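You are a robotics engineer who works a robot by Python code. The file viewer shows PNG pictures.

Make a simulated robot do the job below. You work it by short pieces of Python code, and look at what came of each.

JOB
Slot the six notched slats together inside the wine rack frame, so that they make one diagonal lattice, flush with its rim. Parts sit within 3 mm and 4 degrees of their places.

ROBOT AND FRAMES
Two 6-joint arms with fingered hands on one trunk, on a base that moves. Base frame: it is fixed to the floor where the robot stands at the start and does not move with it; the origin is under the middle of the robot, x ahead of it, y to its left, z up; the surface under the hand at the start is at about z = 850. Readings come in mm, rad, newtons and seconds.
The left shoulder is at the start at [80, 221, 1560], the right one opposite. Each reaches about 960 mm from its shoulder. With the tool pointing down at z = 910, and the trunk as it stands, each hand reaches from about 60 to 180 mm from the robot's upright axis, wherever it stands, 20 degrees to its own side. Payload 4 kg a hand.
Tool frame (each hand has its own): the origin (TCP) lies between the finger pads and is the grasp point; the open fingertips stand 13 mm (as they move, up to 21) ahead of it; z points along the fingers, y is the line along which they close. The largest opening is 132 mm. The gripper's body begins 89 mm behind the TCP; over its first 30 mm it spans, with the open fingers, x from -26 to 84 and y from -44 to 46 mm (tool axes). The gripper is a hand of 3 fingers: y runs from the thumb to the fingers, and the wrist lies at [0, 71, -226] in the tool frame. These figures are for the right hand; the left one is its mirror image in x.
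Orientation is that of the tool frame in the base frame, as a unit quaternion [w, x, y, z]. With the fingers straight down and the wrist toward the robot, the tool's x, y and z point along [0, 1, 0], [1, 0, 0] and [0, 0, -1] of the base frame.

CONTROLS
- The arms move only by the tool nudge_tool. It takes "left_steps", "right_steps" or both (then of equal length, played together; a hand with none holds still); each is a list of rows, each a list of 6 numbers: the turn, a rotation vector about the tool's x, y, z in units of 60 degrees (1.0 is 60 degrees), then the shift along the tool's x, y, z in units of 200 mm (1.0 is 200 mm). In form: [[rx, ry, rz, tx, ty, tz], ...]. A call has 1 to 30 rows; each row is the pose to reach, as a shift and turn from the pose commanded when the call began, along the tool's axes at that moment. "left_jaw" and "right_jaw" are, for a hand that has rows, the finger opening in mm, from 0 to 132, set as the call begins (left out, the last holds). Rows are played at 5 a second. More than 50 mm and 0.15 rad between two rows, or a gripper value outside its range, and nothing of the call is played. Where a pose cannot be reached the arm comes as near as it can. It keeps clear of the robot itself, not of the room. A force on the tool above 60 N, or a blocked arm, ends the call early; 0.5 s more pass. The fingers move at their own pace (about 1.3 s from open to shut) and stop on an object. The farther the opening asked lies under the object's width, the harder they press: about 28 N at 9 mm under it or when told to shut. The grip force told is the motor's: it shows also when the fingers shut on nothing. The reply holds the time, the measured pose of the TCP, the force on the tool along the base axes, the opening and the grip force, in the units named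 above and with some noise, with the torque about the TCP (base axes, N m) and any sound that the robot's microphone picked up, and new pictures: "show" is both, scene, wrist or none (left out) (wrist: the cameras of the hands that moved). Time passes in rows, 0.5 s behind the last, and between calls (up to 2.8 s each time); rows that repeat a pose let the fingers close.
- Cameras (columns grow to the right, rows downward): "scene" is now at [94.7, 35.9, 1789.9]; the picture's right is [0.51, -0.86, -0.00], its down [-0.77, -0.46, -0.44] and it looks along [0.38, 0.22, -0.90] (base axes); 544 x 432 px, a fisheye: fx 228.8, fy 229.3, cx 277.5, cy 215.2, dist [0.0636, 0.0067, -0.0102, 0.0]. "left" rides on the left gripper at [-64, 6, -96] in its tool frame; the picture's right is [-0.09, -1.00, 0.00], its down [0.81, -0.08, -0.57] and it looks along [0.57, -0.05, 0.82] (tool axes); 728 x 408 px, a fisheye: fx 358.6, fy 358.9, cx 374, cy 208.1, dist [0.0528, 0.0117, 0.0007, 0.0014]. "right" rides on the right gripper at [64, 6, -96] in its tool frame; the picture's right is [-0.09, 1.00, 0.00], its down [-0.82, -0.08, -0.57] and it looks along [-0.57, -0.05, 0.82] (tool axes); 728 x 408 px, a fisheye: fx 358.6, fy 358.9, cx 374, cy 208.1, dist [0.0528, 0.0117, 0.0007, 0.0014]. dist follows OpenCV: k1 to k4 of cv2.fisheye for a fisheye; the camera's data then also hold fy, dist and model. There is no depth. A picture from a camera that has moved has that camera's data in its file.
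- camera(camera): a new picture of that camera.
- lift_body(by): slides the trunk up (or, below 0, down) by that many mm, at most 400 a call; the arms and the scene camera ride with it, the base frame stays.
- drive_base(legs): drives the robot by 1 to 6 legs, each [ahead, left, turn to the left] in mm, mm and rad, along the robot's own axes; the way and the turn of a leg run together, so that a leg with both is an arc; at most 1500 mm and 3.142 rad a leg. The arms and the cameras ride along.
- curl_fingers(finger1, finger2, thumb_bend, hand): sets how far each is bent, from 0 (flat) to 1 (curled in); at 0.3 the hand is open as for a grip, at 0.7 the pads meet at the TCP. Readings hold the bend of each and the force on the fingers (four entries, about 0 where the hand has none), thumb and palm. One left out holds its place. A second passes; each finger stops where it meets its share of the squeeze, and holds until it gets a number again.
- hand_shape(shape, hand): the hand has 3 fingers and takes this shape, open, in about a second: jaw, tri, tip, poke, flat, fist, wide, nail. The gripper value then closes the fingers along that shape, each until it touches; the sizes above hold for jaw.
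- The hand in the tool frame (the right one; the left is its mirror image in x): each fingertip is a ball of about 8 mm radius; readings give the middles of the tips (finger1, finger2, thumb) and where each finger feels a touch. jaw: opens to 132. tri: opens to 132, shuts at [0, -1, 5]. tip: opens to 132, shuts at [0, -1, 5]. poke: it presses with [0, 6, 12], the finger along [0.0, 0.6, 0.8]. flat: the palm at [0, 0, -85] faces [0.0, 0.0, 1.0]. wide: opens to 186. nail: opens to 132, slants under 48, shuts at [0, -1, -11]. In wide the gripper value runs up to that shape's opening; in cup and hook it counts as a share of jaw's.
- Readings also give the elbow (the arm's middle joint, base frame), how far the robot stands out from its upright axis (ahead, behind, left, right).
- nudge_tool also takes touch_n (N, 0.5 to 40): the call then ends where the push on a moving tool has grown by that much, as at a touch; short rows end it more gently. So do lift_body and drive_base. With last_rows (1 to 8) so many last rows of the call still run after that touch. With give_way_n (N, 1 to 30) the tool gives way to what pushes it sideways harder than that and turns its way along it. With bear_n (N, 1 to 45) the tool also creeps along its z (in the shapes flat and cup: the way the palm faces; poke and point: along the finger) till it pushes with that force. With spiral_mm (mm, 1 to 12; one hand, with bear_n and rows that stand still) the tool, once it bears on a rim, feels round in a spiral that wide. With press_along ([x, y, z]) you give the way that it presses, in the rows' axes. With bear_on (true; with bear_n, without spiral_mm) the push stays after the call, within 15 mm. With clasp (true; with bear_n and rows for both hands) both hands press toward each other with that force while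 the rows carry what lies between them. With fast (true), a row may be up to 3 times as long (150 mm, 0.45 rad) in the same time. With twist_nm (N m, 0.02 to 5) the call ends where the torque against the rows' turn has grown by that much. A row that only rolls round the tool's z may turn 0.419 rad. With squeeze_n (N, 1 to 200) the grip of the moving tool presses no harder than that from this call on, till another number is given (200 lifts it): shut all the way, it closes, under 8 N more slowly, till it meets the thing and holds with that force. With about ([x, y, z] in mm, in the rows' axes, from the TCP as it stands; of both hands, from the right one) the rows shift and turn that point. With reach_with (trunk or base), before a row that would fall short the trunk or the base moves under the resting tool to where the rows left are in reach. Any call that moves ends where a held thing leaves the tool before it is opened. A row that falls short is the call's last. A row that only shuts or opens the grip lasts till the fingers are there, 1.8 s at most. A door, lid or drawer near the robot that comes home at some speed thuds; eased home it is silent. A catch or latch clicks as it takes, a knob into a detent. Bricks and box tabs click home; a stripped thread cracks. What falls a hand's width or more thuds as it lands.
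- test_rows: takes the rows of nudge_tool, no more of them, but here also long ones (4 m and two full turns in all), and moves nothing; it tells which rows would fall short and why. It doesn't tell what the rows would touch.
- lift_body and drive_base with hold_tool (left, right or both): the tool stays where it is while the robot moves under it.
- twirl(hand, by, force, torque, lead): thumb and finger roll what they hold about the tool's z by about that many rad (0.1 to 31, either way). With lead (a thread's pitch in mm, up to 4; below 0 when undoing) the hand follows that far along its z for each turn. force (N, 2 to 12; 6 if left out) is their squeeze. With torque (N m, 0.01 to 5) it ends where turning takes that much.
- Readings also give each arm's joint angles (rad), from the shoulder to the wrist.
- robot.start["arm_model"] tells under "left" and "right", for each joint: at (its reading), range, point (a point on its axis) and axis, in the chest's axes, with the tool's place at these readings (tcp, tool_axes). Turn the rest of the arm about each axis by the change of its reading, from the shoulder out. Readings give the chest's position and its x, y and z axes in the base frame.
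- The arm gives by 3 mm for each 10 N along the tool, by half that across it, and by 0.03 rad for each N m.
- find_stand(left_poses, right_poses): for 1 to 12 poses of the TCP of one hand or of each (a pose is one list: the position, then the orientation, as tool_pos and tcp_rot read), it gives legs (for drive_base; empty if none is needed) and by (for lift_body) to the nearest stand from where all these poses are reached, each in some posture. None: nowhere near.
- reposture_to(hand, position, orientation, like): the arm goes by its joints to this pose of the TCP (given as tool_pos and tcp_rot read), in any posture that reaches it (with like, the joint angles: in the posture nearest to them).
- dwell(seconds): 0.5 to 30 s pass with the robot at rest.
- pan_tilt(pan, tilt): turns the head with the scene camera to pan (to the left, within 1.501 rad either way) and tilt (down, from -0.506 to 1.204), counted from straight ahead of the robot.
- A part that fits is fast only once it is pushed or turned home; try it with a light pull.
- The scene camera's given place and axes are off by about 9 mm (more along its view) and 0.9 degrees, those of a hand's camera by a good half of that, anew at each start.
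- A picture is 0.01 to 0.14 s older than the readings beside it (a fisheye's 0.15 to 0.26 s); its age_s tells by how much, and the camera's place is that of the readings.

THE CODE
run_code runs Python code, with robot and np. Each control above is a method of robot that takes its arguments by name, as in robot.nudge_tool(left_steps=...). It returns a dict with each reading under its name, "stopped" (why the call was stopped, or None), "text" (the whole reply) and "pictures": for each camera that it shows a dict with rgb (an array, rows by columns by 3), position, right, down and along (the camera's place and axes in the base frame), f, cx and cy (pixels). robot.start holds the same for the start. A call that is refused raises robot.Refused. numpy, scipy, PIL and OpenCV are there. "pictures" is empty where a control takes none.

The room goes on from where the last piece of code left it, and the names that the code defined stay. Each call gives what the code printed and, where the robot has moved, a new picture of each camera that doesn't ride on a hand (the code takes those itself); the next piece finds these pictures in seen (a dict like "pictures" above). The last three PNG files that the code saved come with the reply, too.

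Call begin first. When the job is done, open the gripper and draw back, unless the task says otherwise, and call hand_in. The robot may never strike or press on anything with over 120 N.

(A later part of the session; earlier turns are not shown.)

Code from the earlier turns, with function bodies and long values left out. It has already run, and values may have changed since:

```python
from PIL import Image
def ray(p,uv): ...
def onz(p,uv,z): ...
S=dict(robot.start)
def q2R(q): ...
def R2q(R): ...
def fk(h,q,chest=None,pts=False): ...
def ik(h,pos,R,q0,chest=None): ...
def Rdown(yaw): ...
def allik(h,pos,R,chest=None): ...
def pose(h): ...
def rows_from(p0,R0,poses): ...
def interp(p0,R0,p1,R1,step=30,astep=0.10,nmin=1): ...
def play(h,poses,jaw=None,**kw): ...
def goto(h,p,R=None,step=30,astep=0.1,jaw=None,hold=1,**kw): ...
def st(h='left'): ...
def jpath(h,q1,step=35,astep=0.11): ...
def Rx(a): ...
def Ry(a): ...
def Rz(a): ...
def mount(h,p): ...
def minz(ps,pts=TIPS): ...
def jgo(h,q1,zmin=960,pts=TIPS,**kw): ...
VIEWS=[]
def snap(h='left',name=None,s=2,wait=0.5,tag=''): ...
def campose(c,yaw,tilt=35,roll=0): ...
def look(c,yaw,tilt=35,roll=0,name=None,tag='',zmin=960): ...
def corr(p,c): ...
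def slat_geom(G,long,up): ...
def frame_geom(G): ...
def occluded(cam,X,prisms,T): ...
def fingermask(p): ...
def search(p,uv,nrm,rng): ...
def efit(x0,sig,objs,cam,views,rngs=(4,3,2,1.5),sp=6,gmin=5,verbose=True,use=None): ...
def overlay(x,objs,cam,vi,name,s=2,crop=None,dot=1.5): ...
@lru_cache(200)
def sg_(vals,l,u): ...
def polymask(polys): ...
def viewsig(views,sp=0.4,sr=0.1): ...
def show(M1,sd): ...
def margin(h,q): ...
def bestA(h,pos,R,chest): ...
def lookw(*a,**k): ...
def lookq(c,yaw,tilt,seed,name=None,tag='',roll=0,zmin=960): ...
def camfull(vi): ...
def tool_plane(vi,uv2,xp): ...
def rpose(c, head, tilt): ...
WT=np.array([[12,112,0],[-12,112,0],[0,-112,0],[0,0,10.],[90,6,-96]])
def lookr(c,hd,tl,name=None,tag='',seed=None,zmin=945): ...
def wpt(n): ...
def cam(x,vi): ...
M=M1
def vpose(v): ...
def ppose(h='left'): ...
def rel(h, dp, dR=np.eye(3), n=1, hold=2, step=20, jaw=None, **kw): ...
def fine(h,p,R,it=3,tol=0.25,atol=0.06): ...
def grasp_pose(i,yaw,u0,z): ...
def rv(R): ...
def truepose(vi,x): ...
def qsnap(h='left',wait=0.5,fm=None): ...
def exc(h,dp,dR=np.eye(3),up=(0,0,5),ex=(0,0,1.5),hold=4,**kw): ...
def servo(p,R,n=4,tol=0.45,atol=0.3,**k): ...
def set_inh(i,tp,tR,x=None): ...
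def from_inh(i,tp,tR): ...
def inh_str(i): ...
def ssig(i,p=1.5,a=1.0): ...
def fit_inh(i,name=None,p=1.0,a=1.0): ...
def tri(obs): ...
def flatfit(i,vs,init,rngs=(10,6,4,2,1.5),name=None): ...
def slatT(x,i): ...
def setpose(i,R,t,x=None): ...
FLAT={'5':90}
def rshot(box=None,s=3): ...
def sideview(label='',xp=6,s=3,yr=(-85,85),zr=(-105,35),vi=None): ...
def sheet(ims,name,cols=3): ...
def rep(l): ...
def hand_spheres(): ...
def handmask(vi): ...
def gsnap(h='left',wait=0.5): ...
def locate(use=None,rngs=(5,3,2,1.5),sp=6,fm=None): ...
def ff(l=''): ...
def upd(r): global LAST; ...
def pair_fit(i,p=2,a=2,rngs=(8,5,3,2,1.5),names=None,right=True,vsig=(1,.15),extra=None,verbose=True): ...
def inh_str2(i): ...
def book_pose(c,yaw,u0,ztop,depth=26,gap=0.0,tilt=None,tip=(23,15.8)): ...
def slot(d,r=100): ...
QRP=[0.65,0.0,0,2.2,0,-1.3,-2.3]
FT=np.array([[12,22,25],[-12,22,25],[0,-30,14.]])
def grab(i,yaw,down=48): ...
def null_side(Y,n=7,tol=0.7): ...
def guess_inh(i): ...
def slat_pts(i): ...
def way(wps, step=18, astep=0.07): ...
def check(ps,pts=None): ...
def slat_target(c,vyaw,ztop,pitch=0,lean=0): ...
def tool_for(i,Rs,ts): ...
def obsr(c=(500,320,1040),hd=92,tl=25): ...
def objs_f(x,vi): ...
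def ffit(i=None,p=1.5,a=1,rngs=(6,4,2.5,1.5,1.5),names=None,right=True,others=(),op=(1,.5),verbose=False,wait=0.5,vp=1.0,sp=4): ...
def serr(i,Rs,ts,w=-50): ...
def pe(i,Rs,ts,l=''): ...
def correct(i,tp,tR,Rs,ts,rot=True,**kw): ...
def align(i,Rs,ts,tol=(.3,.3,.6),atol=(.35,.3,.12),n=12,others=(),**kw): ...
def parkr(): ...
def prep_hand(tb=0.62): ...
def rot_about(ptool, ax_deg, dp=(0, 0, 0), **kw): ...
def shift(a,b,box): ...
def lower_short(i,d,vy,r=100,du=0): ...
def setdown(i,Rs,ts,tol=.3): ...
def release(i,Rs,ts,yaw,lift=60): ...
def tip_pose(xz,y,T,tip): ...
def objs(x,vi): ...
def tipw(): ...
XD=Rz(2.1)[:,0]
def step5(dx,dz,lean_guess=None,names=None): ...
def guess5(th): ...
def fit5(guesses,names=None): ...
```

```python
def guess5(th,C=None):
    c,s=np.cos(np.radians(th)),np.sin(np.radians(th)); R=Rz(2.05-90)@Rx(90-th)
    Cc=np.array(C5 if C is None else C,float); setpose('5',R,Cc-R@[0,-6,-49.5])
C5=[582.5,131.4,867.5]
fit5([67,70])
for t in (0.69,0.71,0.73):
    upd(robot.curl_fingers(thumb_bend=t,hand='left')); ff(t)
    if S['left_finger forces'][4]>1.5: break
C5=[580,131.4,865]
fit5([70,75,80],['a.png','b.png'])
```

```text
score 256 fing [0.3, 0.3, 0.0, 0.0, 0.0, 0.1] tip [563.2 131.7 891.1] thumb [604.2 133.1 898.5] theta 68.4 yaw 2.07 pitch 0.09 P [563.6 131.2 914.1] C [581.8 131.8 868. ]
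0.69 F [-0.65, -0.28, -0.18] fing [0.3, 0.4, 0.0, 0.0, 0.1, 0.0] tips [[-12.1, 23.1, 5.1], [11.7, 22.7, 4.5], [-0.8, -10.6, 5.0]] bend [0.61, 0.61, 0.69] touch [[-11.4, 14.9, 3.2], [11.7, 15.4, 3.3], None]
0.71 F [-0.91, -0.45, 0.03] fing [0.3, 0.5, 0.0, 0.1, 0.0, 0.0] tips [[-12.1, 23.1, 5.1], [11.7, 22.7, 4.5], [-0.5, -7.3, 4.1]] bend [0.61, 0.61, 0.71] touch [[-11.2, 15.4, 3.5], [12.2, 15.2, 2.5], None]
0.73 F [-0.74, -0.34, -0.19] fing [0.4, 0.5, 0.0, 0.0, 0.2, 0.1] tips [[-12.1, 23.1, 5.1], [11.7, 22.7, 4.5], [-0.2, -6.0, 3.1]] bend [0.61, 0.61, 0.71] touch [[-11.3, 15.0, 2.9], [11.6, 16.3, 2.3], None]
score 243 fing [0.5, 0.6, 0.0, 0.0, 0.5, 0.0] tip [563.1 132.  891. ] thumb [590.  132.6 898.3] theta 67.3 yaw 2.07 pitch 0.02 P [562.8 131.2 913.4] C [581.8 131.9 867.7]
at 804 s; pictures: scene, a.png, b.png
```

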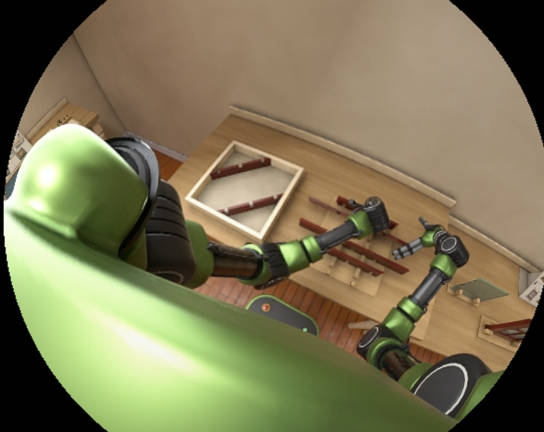

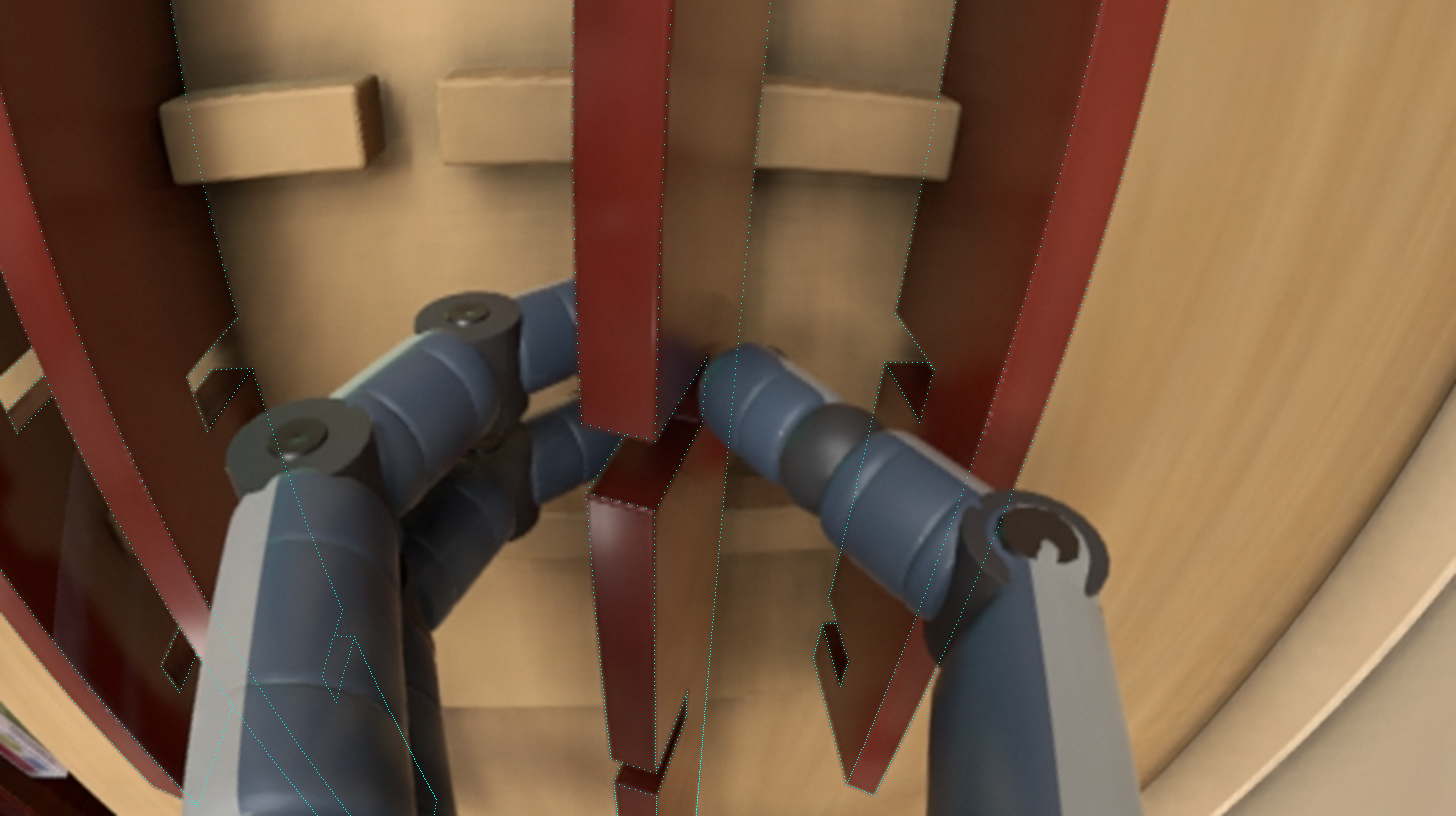

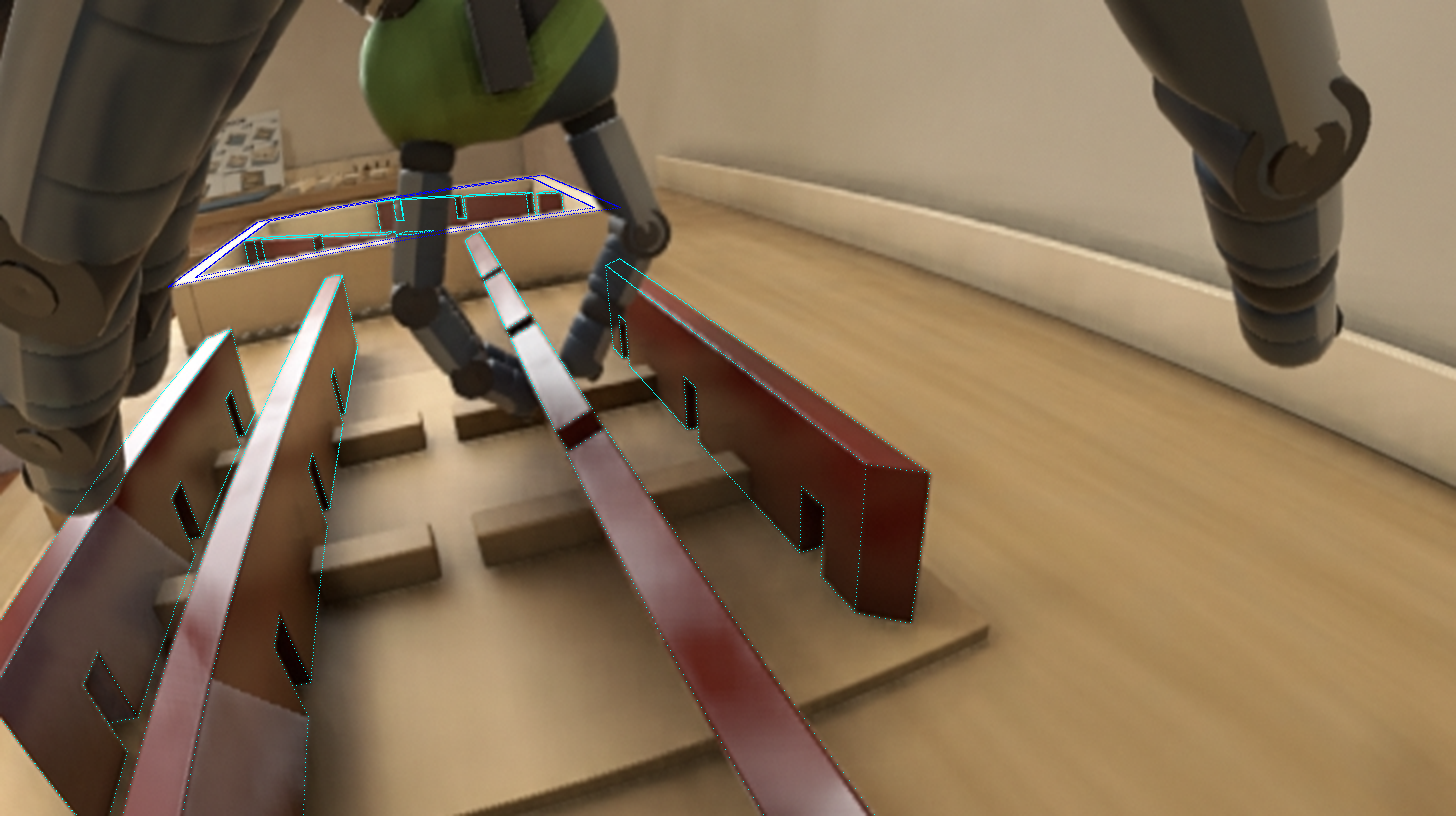

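```python
rot_about((0,23,5),-7,dp=-XD*1.5+[0,0,-1],touch_n=5); ff()
C5=[580,131.4,865.5]; fit5([67,72,77])
upd(robot.curl_fingers(thumb_bend=0.745,hand='left')); ff()
fit5([67,73,79],['a.png','b.png'])
```

```text
F [-0.16, -0.02, 0.5] fing [0.9, 1.0, 0.1, 0.1, 1.9, 0.1] tips [[-12.1, 23.1, 5.1], [11.7, 22.7, 4.5], [-0.2, -5.5, 2.6]] bend [0.61, 0.61, 0.7] touch [[-11.3, 16.4, 2.3], [12.2, 17.0, 1.9], [-0.6, 1.8, 6.7]]
score 224 fing [0.9, 0.9, 0.0, 0.0, 1.9, 0.1] tip [561.8 131.5 890.4] thumb [590.2 132.6 893.1] theta 63.1 yaw 2.07 pitch 0.02 P [559.7 130.7 911.3] C [582.1 131.5 867.2]
 F [-0.17, -0.62, -0.18] fing [0.9, 1.1, 0.0, 0.1, 1.3, 0.0] tips [[-12.1, 23.1, 5.1], [11.7, 22.8, 4.9], [-0.2, -5.5, 2.6]] bend [0.61, 0.61, 0.72] touch [[-11.9, 16.6, 1.5], [12.3, 17.2, 2.3], [0.1, 1.7, 5.9]]
score 226 fing [0.8, 1.0, 0.0, 0.0, 1.3, 0.1] tip [561.8 131.4 889.9] thumb [590.2 132.5 892.8] theta 63.0 yaw 2.08 pitch 0.01 P [559.5 130.7 911.2] C [581.9 131.5 867.1]
at 809 s; pictures: scene, a.png, b.png
```

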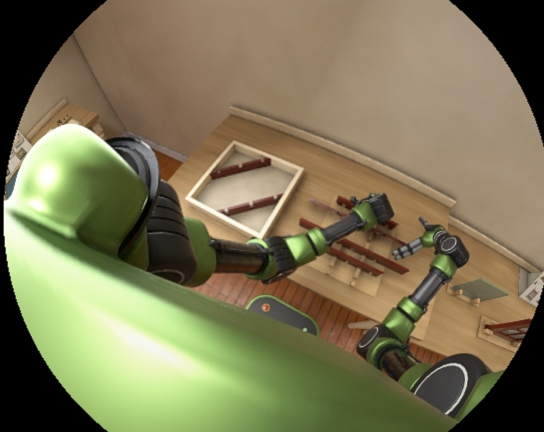

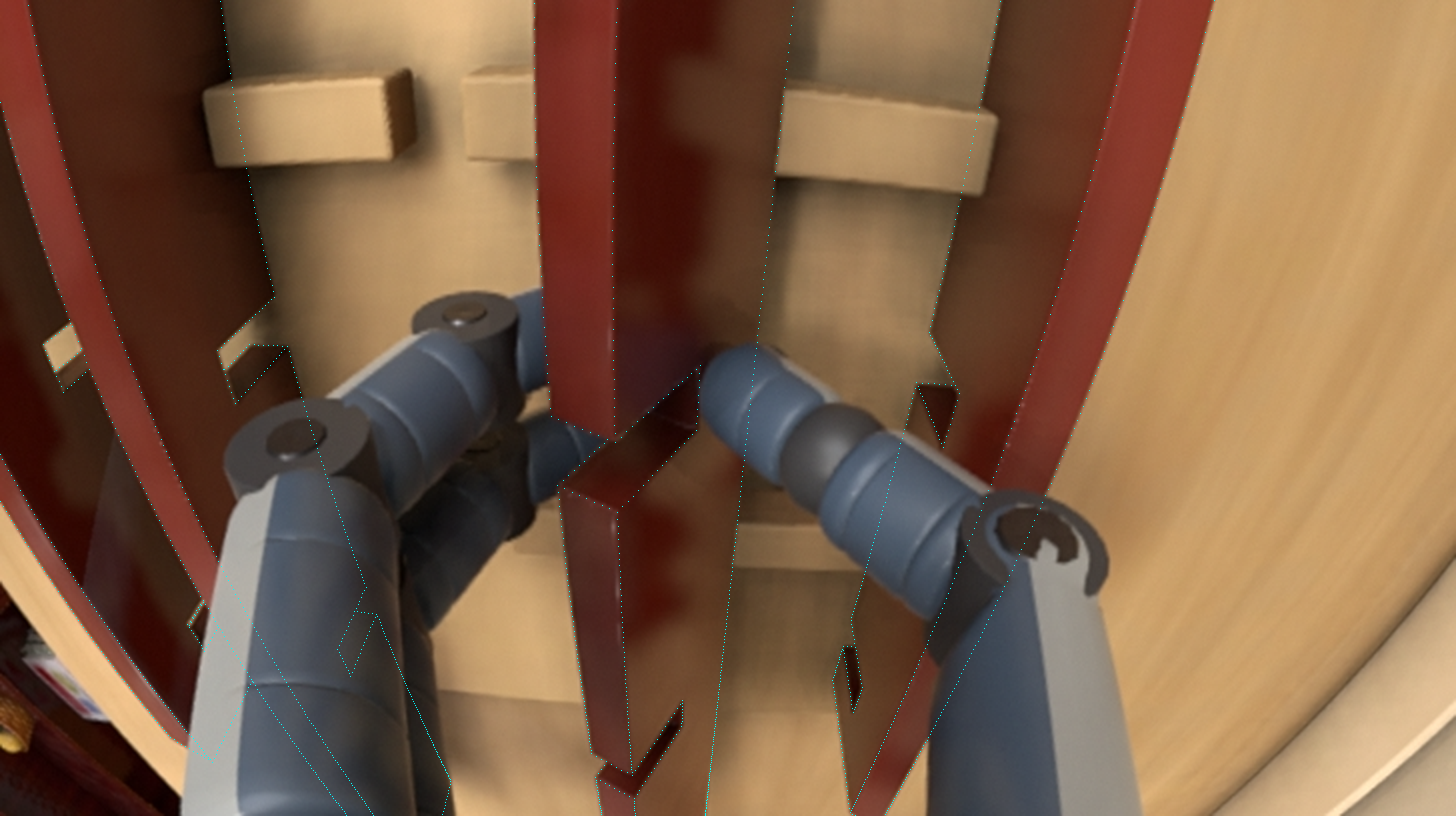

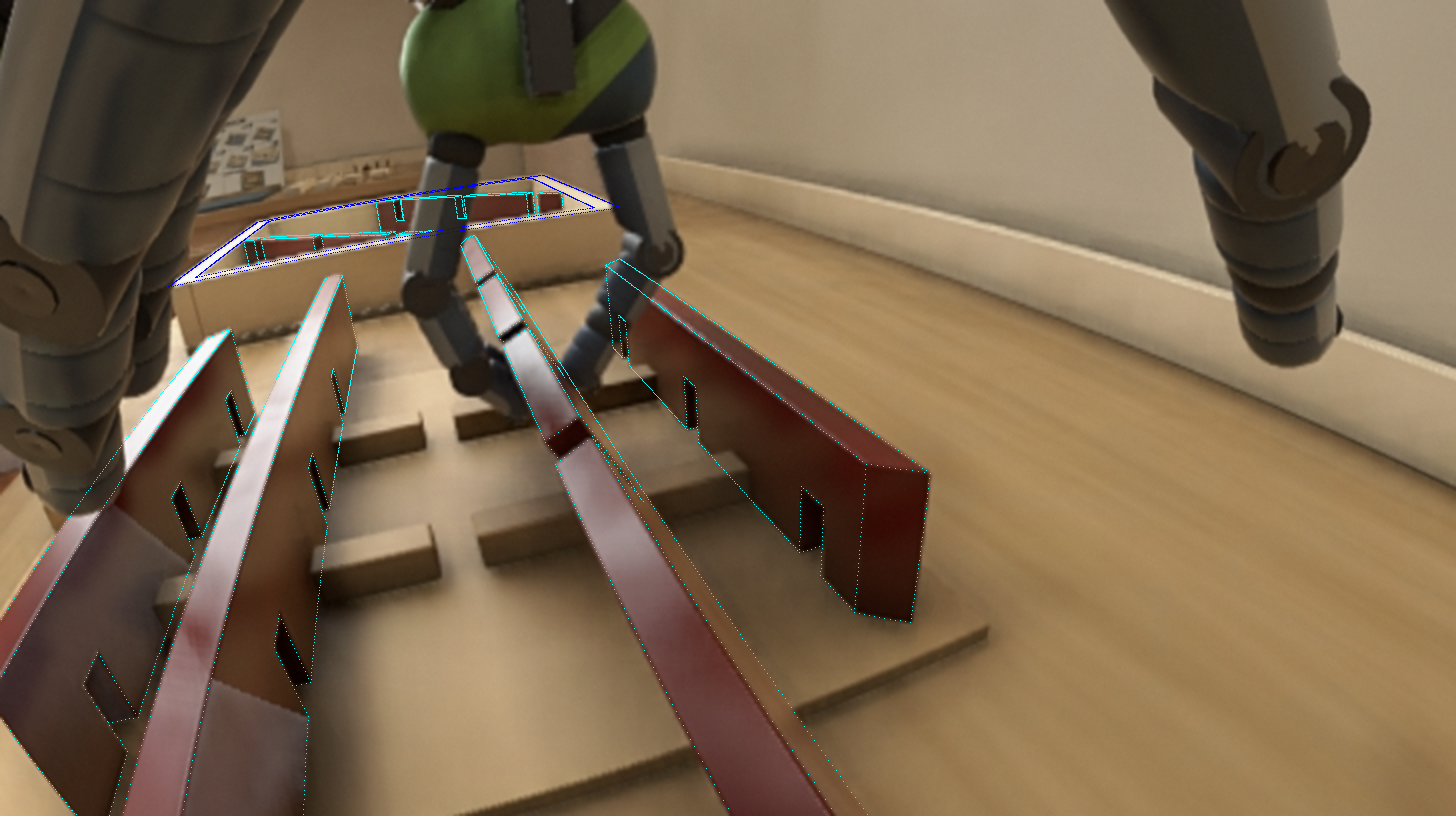

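```python
rel('left',[0,0,0],squeeze_n=16)
upd(robot.curl_fingers(thumb_bend=0.77,hand='left')); ff()
C5=[580,131.4,865.5]; fit5([63,70,77])
rel('left',XD*1.5+[0,0,1.5],step=1,touch_n=5); ff(); fit5([63,70,77,83],['a.png','b.png'])
```

```text
F [3.98, -1.5, -1.83] fing [1.0, 1.3, 0.0, 0.1, 12.8, 0.0] tips [[-12.0, 24.8, 5.6], [11.7, 24.4, 5.4], [0.7, 7.1, -5.2]] bend [0.6, 0.6, 0.82] touch [[-12.9, 18.0, 2.8], [12.1, 18.4, 3.0], [-0.6, 7.9, -3.6]]
score 282 fing [1.1, 1.3, 0.0, 0.0, 12.8, 0.0] tip [561.6 131.2 889.1] thumb [578.9 131.  900.1] theta 68.5 yaw 1.97 pitch -0.10 P [562.  131.5 908.3] C [580.1 132.2 862.3]
 F [0.65, 0.33, -2.02] fing [1.9, 2.0, 0.1, 0.0, 11.7, 0.0] tips [[-12.0, 24.8, 5.6], [11.7, 24.4, 5.4], [-0.2, 7.3, -5.9]] bend [0.6, 0.6, 0.83] touch [[-12.4, 18.4, 4.2], [11.9, 18.7, 3.3], [-0.7, 8.7, -5.9]]
score 180 fing [1.9, 2.1, 0.1, 0.0, 11.7, 0.0] tip [561.8 132.  890.6] thumb [578.9 132.7 902.3] theta 69.1 yaw 1.39 pitch -0.07 P [562.  133.4 914.1] C [579.7 133.9 867.8]
at 814 s; pictures: scene, a.png, b.png
```

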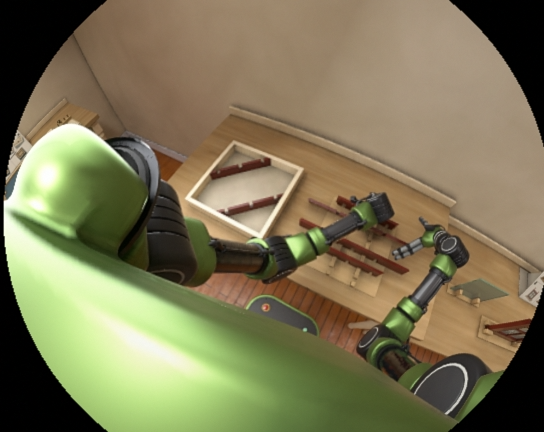

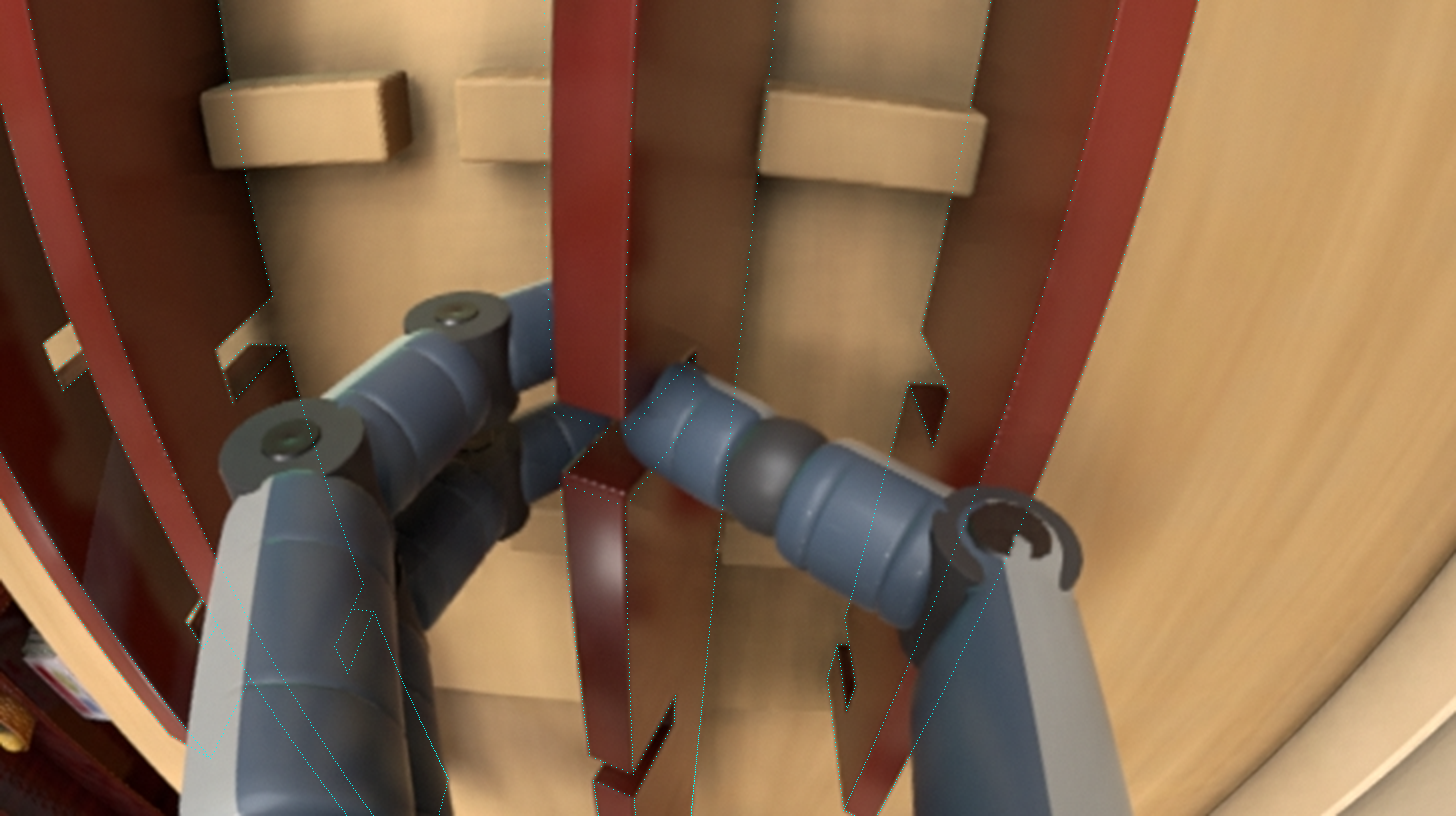

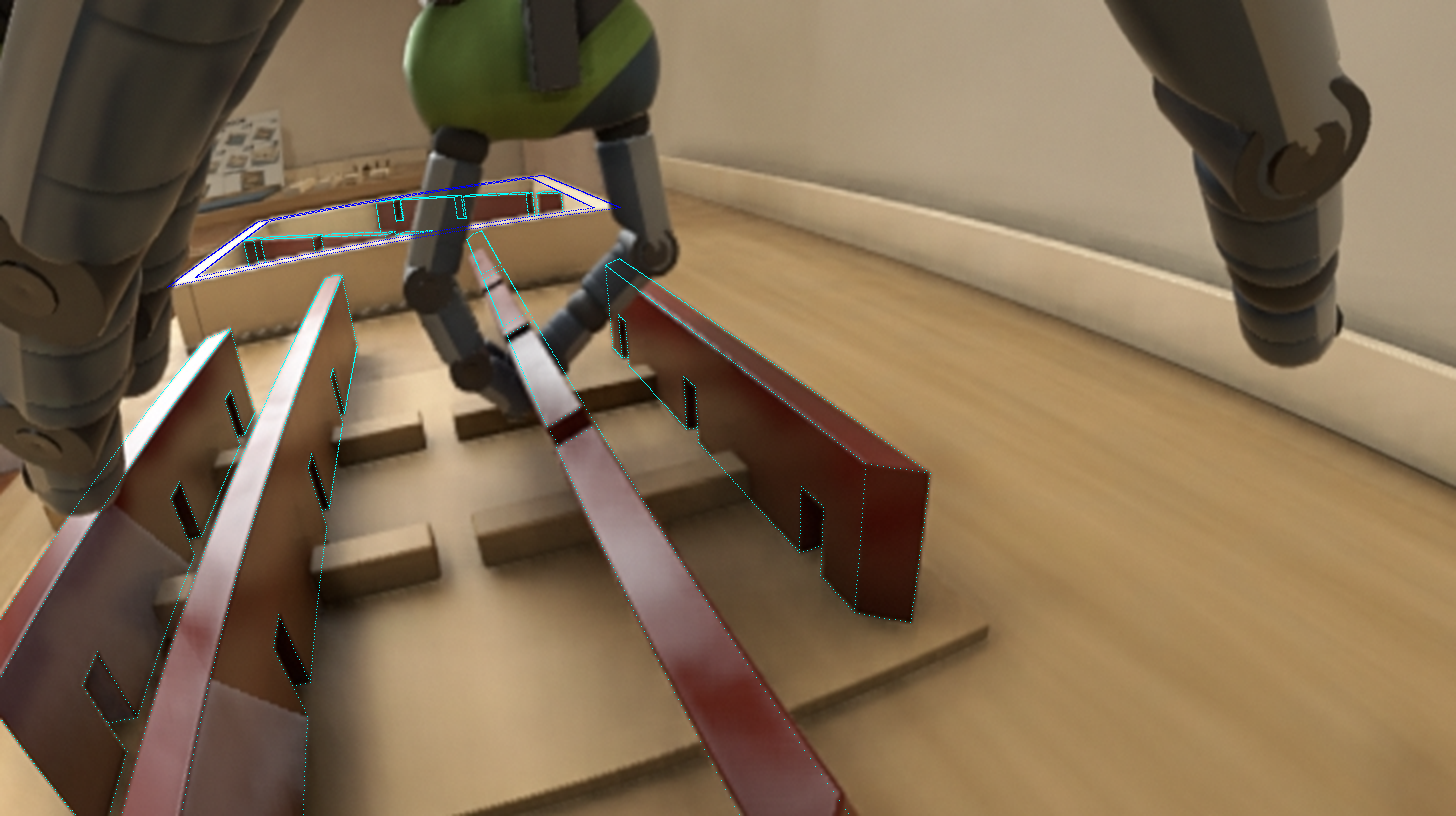

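```python
rel('left',[0,0,-2],step=1); 
for t in (0.78,0.73,0.67): upd(robot.curl_fingers(thumb_bend=t,hand='left'))
ff(); C5=[580,132,863]; fit5([66,70,74])
rel('left',XD*3+[0,0,-.5],step=1,touch_n=5); C5=[579,132,862]; fit5([72,76,80],['a.png','b.png'])
```

```text
F [-0.05, -0.19, -0.06] fing [0.0, 0.0, 0.0, 0.1, 0.0, 0.0] tips [[-12.0, 24.8, 5.6], [11.7, 24.4, 5.4], [-0.2, -13.9, 3.6]] bend [0.59, 0.59, 0.67] touch None
score 146 fing [0.0, 0.0, 0.1, 0.0, 0.1, 0.0] tip [562.1 131.2 888.5] thumb [600.5 132.7 891. ] theta 78.4 yaw 2.21 pitch -0.02 P [568.6 133.7 908.6] C [578.6 134.1 860.1]
score 248 fing [0.0, 0.1, 0.1, 0.0, 0.1, 0.1] tip [564.8 131.5 888.1] thumb [603.2 133.  890.7] theta 80.6 yaw 2.05 pitch 0.04 P [570.9 132.  906.3] C [579.  132.3 857.5]
at 822 s; pictures: scene, a.png, b.png
```

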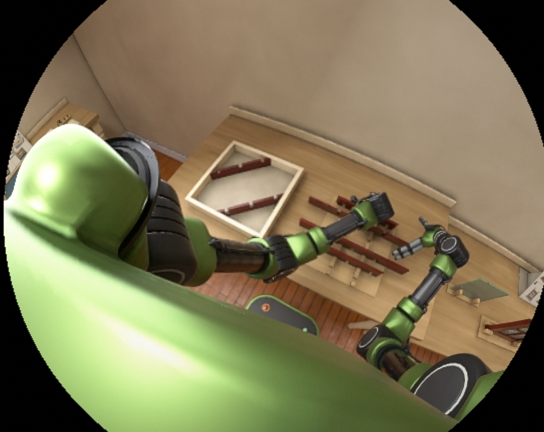

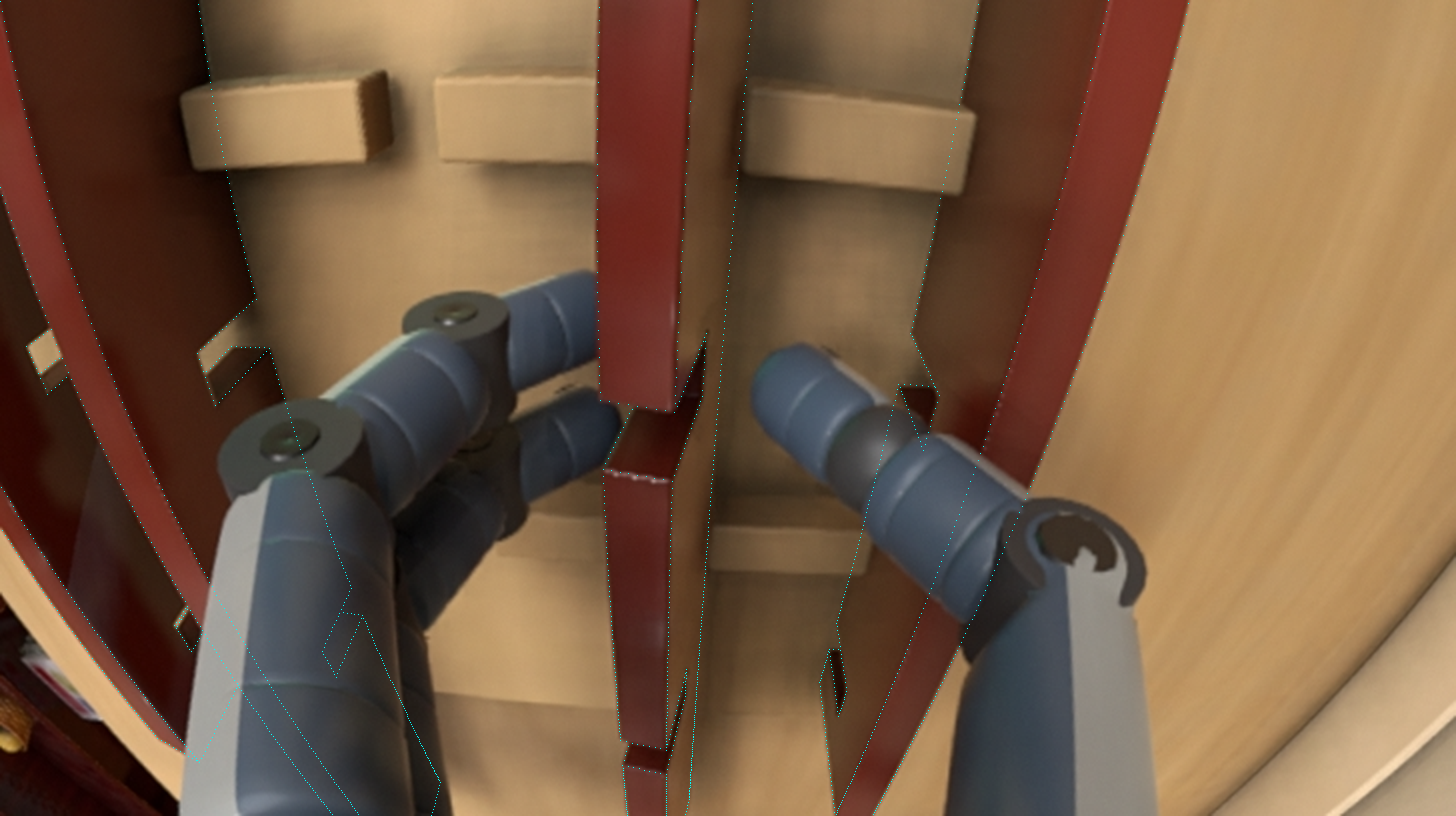

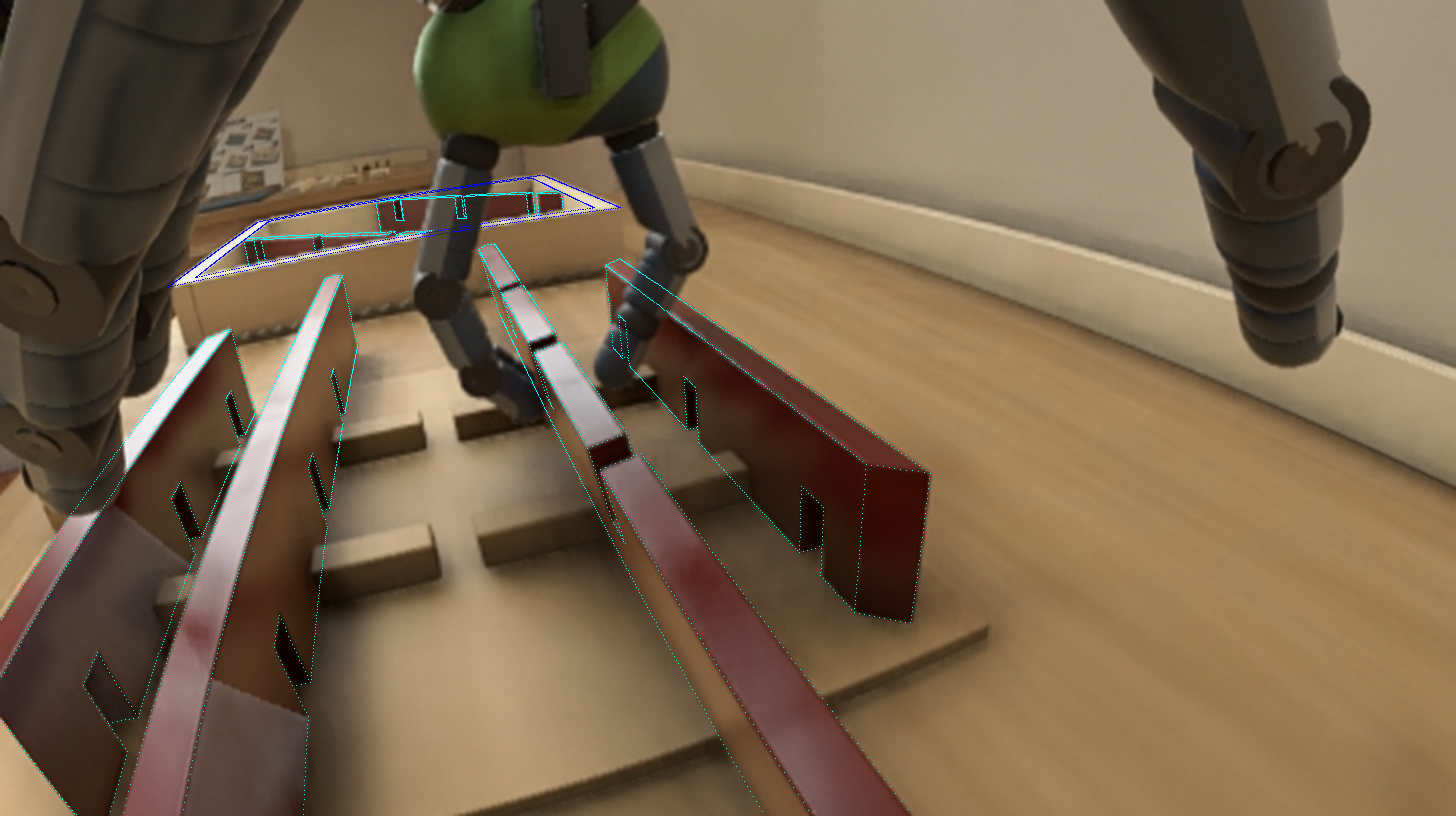

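```python
rel('left',XD*4,step=1,touch_n=4); 
rel('left',-XD*3,step=1); rel('left',[0,0,55],step=8,touch_n=4,squeeze_n=200)
FLAT.clear(); M.update({'5x':584,'5y':132.3,'5z':906,'5yaw':2.07,'5lean':0,'5pitch':0})
pair_fit('5',p=2,a=3,rngs=(12,8,4,2.5,1.5),names=['a.png','b.png'],extra={'6x':1,'6y':1,'6lean':1,'3x':1,'3y':1,'3lean':1})
```

```text
n 1448 median|r| 0.21 frac>1: 0.02
5 {'5x': '584.27±0.23', '5y': '132.33±0.24', '5z': '906.19±0.23', '5yaw': '2.08±0.04', '5lean': '-0.15±0.18', '5pitch': '-0.00±0.12', '6x': '638.08±0.30', '6y': '123.57±0.22', '6lean': '-0.20±0.16', '3x': '473.65±0.13', '3y': '118.69±0.24', '3lean': '0.45±0.16'}
at 828 s; pictures: scene, a.png, b.png
```

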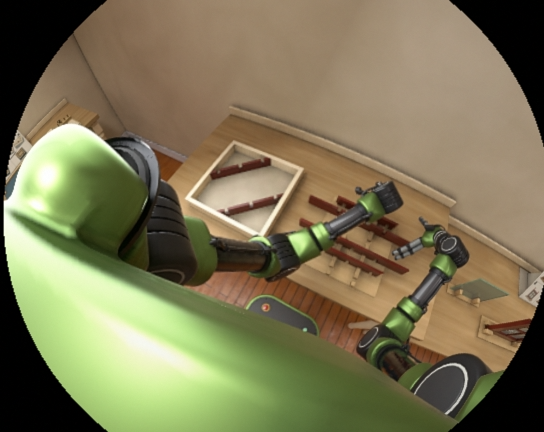

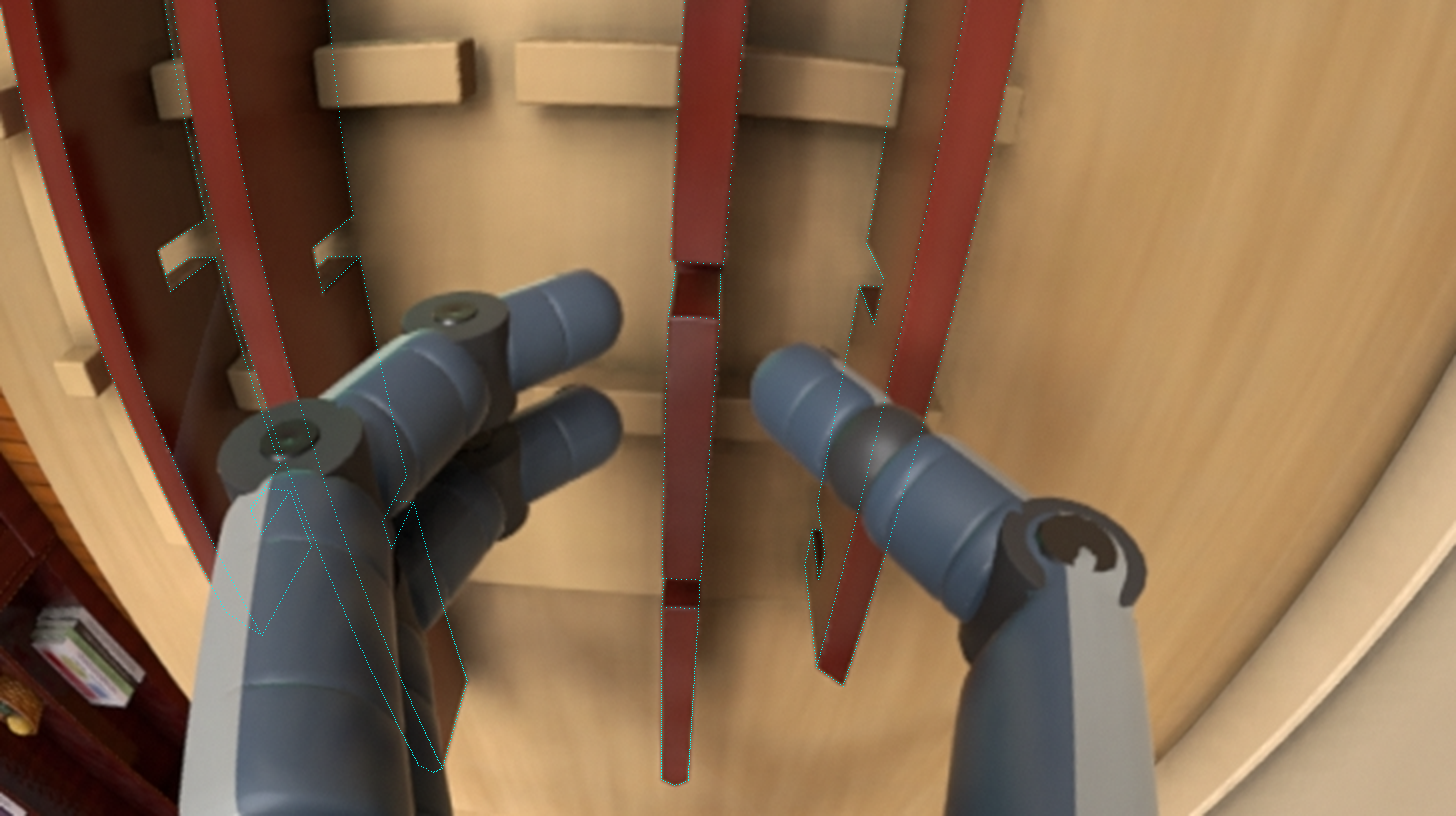

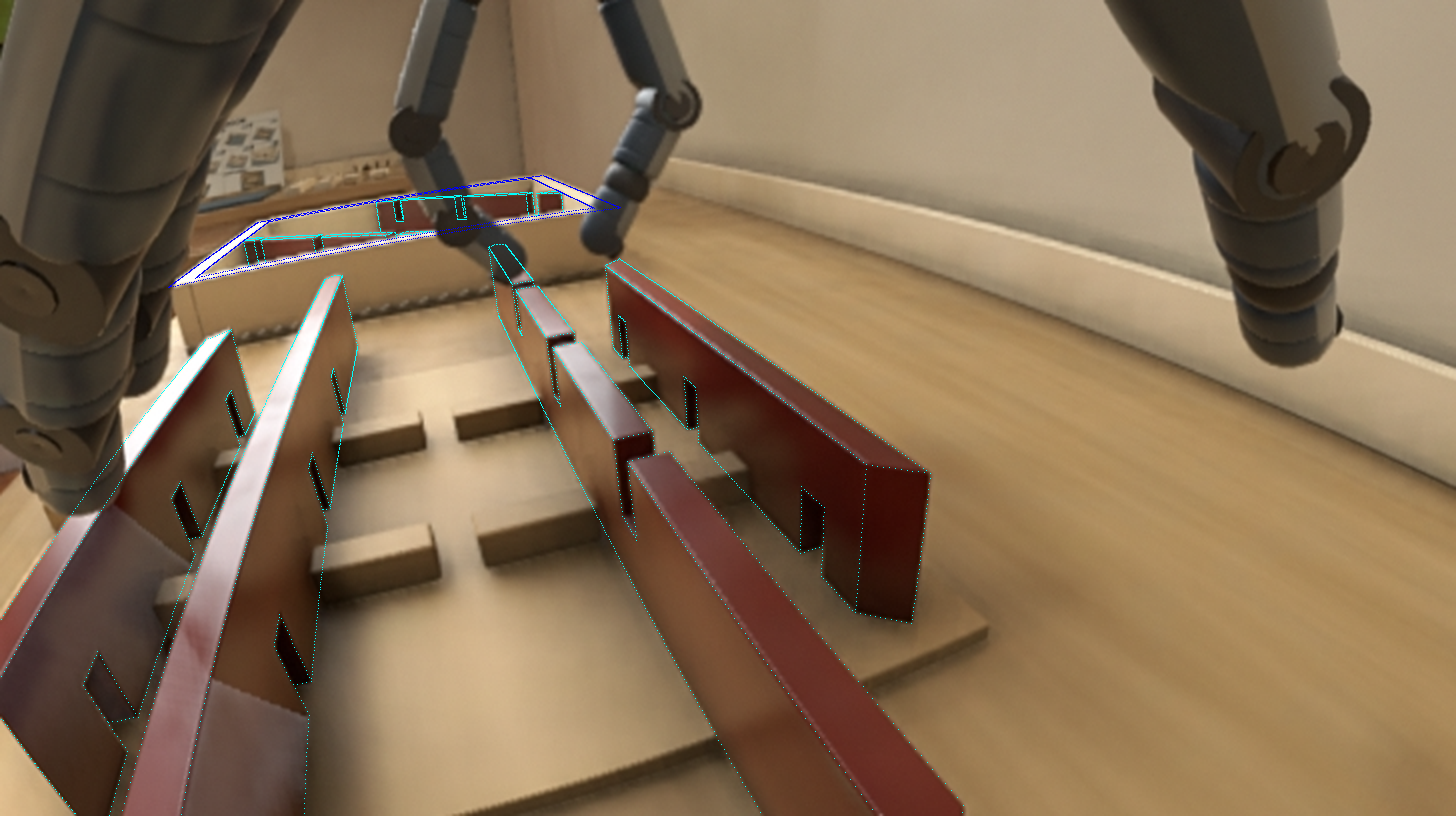

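```python
jgo('right',[0.4,0.25,0,2.05,0.3,-1.4,-2.6],zmin=930,pts=WT); jgo('right',QRP,zmin=960,pts=WT); st('right')
rel('left',[-20,0,70]); upd(robot.lift_body(by=40)); upd(robot.drive_base(legs=[[0,50,0]])); print(S['chest position'])
prep_hand(0.6)
f=np.array(S['left_fingertips']); TIP=(f[:2,1].mean(),f[:2,2].mean())
gp,gR=book_pose((M['5x'],M['5y']),2.08,-23,907,depth=32,gap=4,tilt=10.5,tip=TIP)
for dz in (0,30,55,70):
    print(dz,ik('left',gp+[0,0,dz],gR,[-0.6,0.8,0,0.6,0.6,-1.8,0.8]))
st()
```

```text
right t=833 pos [ 497.9 -245.2 1047.8] yaw 107.79 z [ 0.554  0.179 -0.813] F [-0.1, -0.1, -0.4] T [0.03, 0.0, 0.02] open 186.2 grip 0.1 q [ 0.64 -0.    0.    2.2  -0.01 -1.3  -2.29]
[3.6, 254.4, 1476.8]
[[-12.0, 24.8, 15.7], [12.1, 23.7, 15.6], [0.5, 22.9, 2.0]] [[-11.8, 12.4, 14.5], [11.0, 14.5, 15.8], [0.2, -25.4, 3.7]]
[[-11.7, 26.8, 16.3], [12.2, 26.3, 15.3], [0.4, 23.9, 1.4]] [[-12.2, 15.7, 15.2], [11.2, 16.1, 15.7], [0.2, -25.7, 3.6]]
0 (array([-0.599,  0.965,  0.   ,  0.211,  0.299, -1.576,  0.574]), np.float64(13.692674472716979))
30 (array([-0.599,  1.004,  0.   ,  0.211,  0.3  , -1.635,  0.59 ]), np.float64(2.354831633231675))
55 (array([-0.599,  0.894,  0.   ,  0.509,  0.309, -1.819,  0.648]), np.float64(3.727872320032761e-13))
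70 (array([-0.599,  0.866,  0.   ,  0.608,  0.315, -1.886,  0.671]), np.float64(1.0734108467551997e-12))
left t=846 pos [ 568.9  184.  1059.7] yaw -177.81 z [ 0.021 -0.001 -1.   ] F [0.1, -1.2, 0.2] T [0.0, -0.01, 0.02] open 28.8 grip 0.1 q [-0.62  0.42  0.    1.66 -0.42 -1.48 -2.57]
at 846 s; pictures: scene
```

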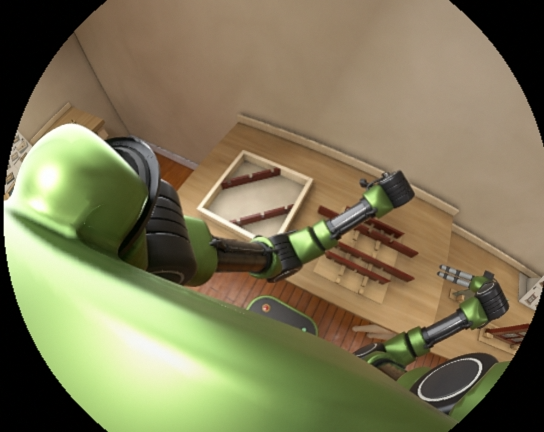

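```python
ch=np.array(S['chest position'])
for dy,dzc in [(-35,0),(-35,-15),(-50,0),(-20,-20)]:
    print(dy,dzc,[ (lambda q,e:(round(q[3],2),round(q[5],2),round(e,1)))(*ik('left',gp+[0,0,dz],gR,[-0.6,0.8,0,0.6,0.6,-1.8,0.8],ch+[0,dy,dzc])) for dz in (0,30,55,70)])
```

```text
-35 0 [(np.float64(0.21), np.float64(-1.6), np.float64(0.2)), (np.float64(0.61), np.float64(-1.84), np.float64(0.0)), (np.float64(0.74), np.float64(-1.94), np.float64(0.0)), (np.float64(0.81), np.float64(-1.99), np.float64(0.0))]
-35 -15 [(np.float64(0.49), np.float64(-1.76), np.float64(0.0)), (np.float64(0.69), np.float64(-1.9), np.float64(0.0)), (np.float64(0.81), np.float64(-1.99), np.float64(0.0)), (np.float64(0.81), np.float64(-2.01), np.float64(5.7))]
-50 0 [(np.float64(0.48), np.float64(-1.74), np.float64(0.0)), (np.float64(0.69), np.float64(-1.88), np.float64(0.0)), (np.float64(0.81), np.float64(-1.97), np.float64(0.0)), (np.float64(0.84), np.float64(-2.01), np.float64(3.1))]
-20 -20 [(np.float64(0.37), np.float64(-1.71), np.float64(0.0)), (np.float64(0.63), np.float64(-1.88), np.float64(0.0)), (np.float64(0.75), np.float64(-1.97), np.float64(0.0)), (np.float64(0.8), np.float64(-2.01), np.float64(1.5))]
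at 846 s; pictures: none, as the robot has not moved
```

```python
upd(robot.drive_base(legs=[[0,-30,0]])); upd(robot.lift_body(by=-15))
p,R=pose('left')
ps=way([((600,140,1020),150-360,10),((590,130,1000),-120,25),((590,120,990),-50,35),(gp+[0,0,85],2.08,25),(gp+[0,0,58],2.08,13)])
ps=way([((590,150,1020),-150,10),((590,130,1000),-110,25),((590,120,990),-50,35),(gp+[0,0,85],2.08,25),(gp+[0,0,58],2.08,13)])
if check(ps,FT):
    play('left',ps+[ps[-1]]); goto('left',gp+[0,0,52],gR); servo(gp+[0,0,52],gR,tol=.6,atol=.5)
    pt,Rt,vi,Mx=locate(); overlay(Mx,objs,cam,vi,'a.png'); st()
```

```text
ik worst 2.6 margin 0.00 q end [-0.57  0.73  0.    0.86  0.29 -1.98  0.66] minz 925 x range 548..621
at 849 s; pictures: scene
```

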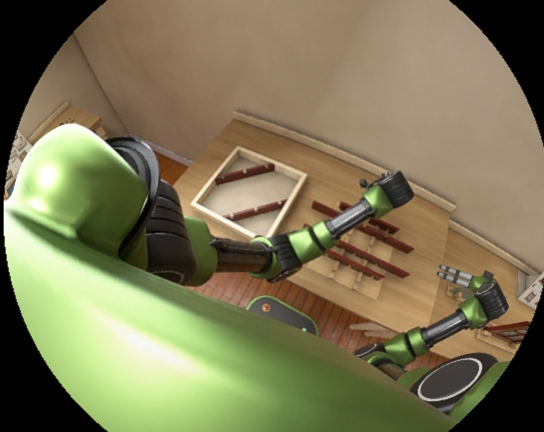

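```python
ps=way([((590,150,1010),-150,15),((600,130,990),-110,32),((600,120,985),-50,40),(gp+[10,0,85],2.08,28),(gp+[0,0,58],2.08,14)])
if check(ps,FT):
    play('left',ps+[ps[-1]]); goto('left',gp+[0,0,50],gR); servo(gp+[0,0,50],gR,tol=.6,atol=.5)
    pt,Rt,vi,Mx=locate(); overlay(Mx,objs,cam,vi,'a.png'); st()
```

```text
ik worst 0.0 margin 0.03 q end [-0.57  0.72  0.    0.89  0.28 -1.97  0.67] minz 924 x range 548..632
servo [-0.69  0.58 -0.38] [-0.14 -0.2   0.12]
servo [-0.49 -0.23  0.43] [-0.14 -0.23  0.12]
left t=864 pos [583.7 110.2 936.5] yaw 1.95 z [ 0.18   0.006 -0.984] F [-0.8, -0.3, 0.2] T [-0.02, 0.02, 0.0] open 29.2 grip 0.0 q [-0.56  0.76  0.    0.79  0.3  -1.97  0.66]
at 864 s; pictures: scene, a.png
```

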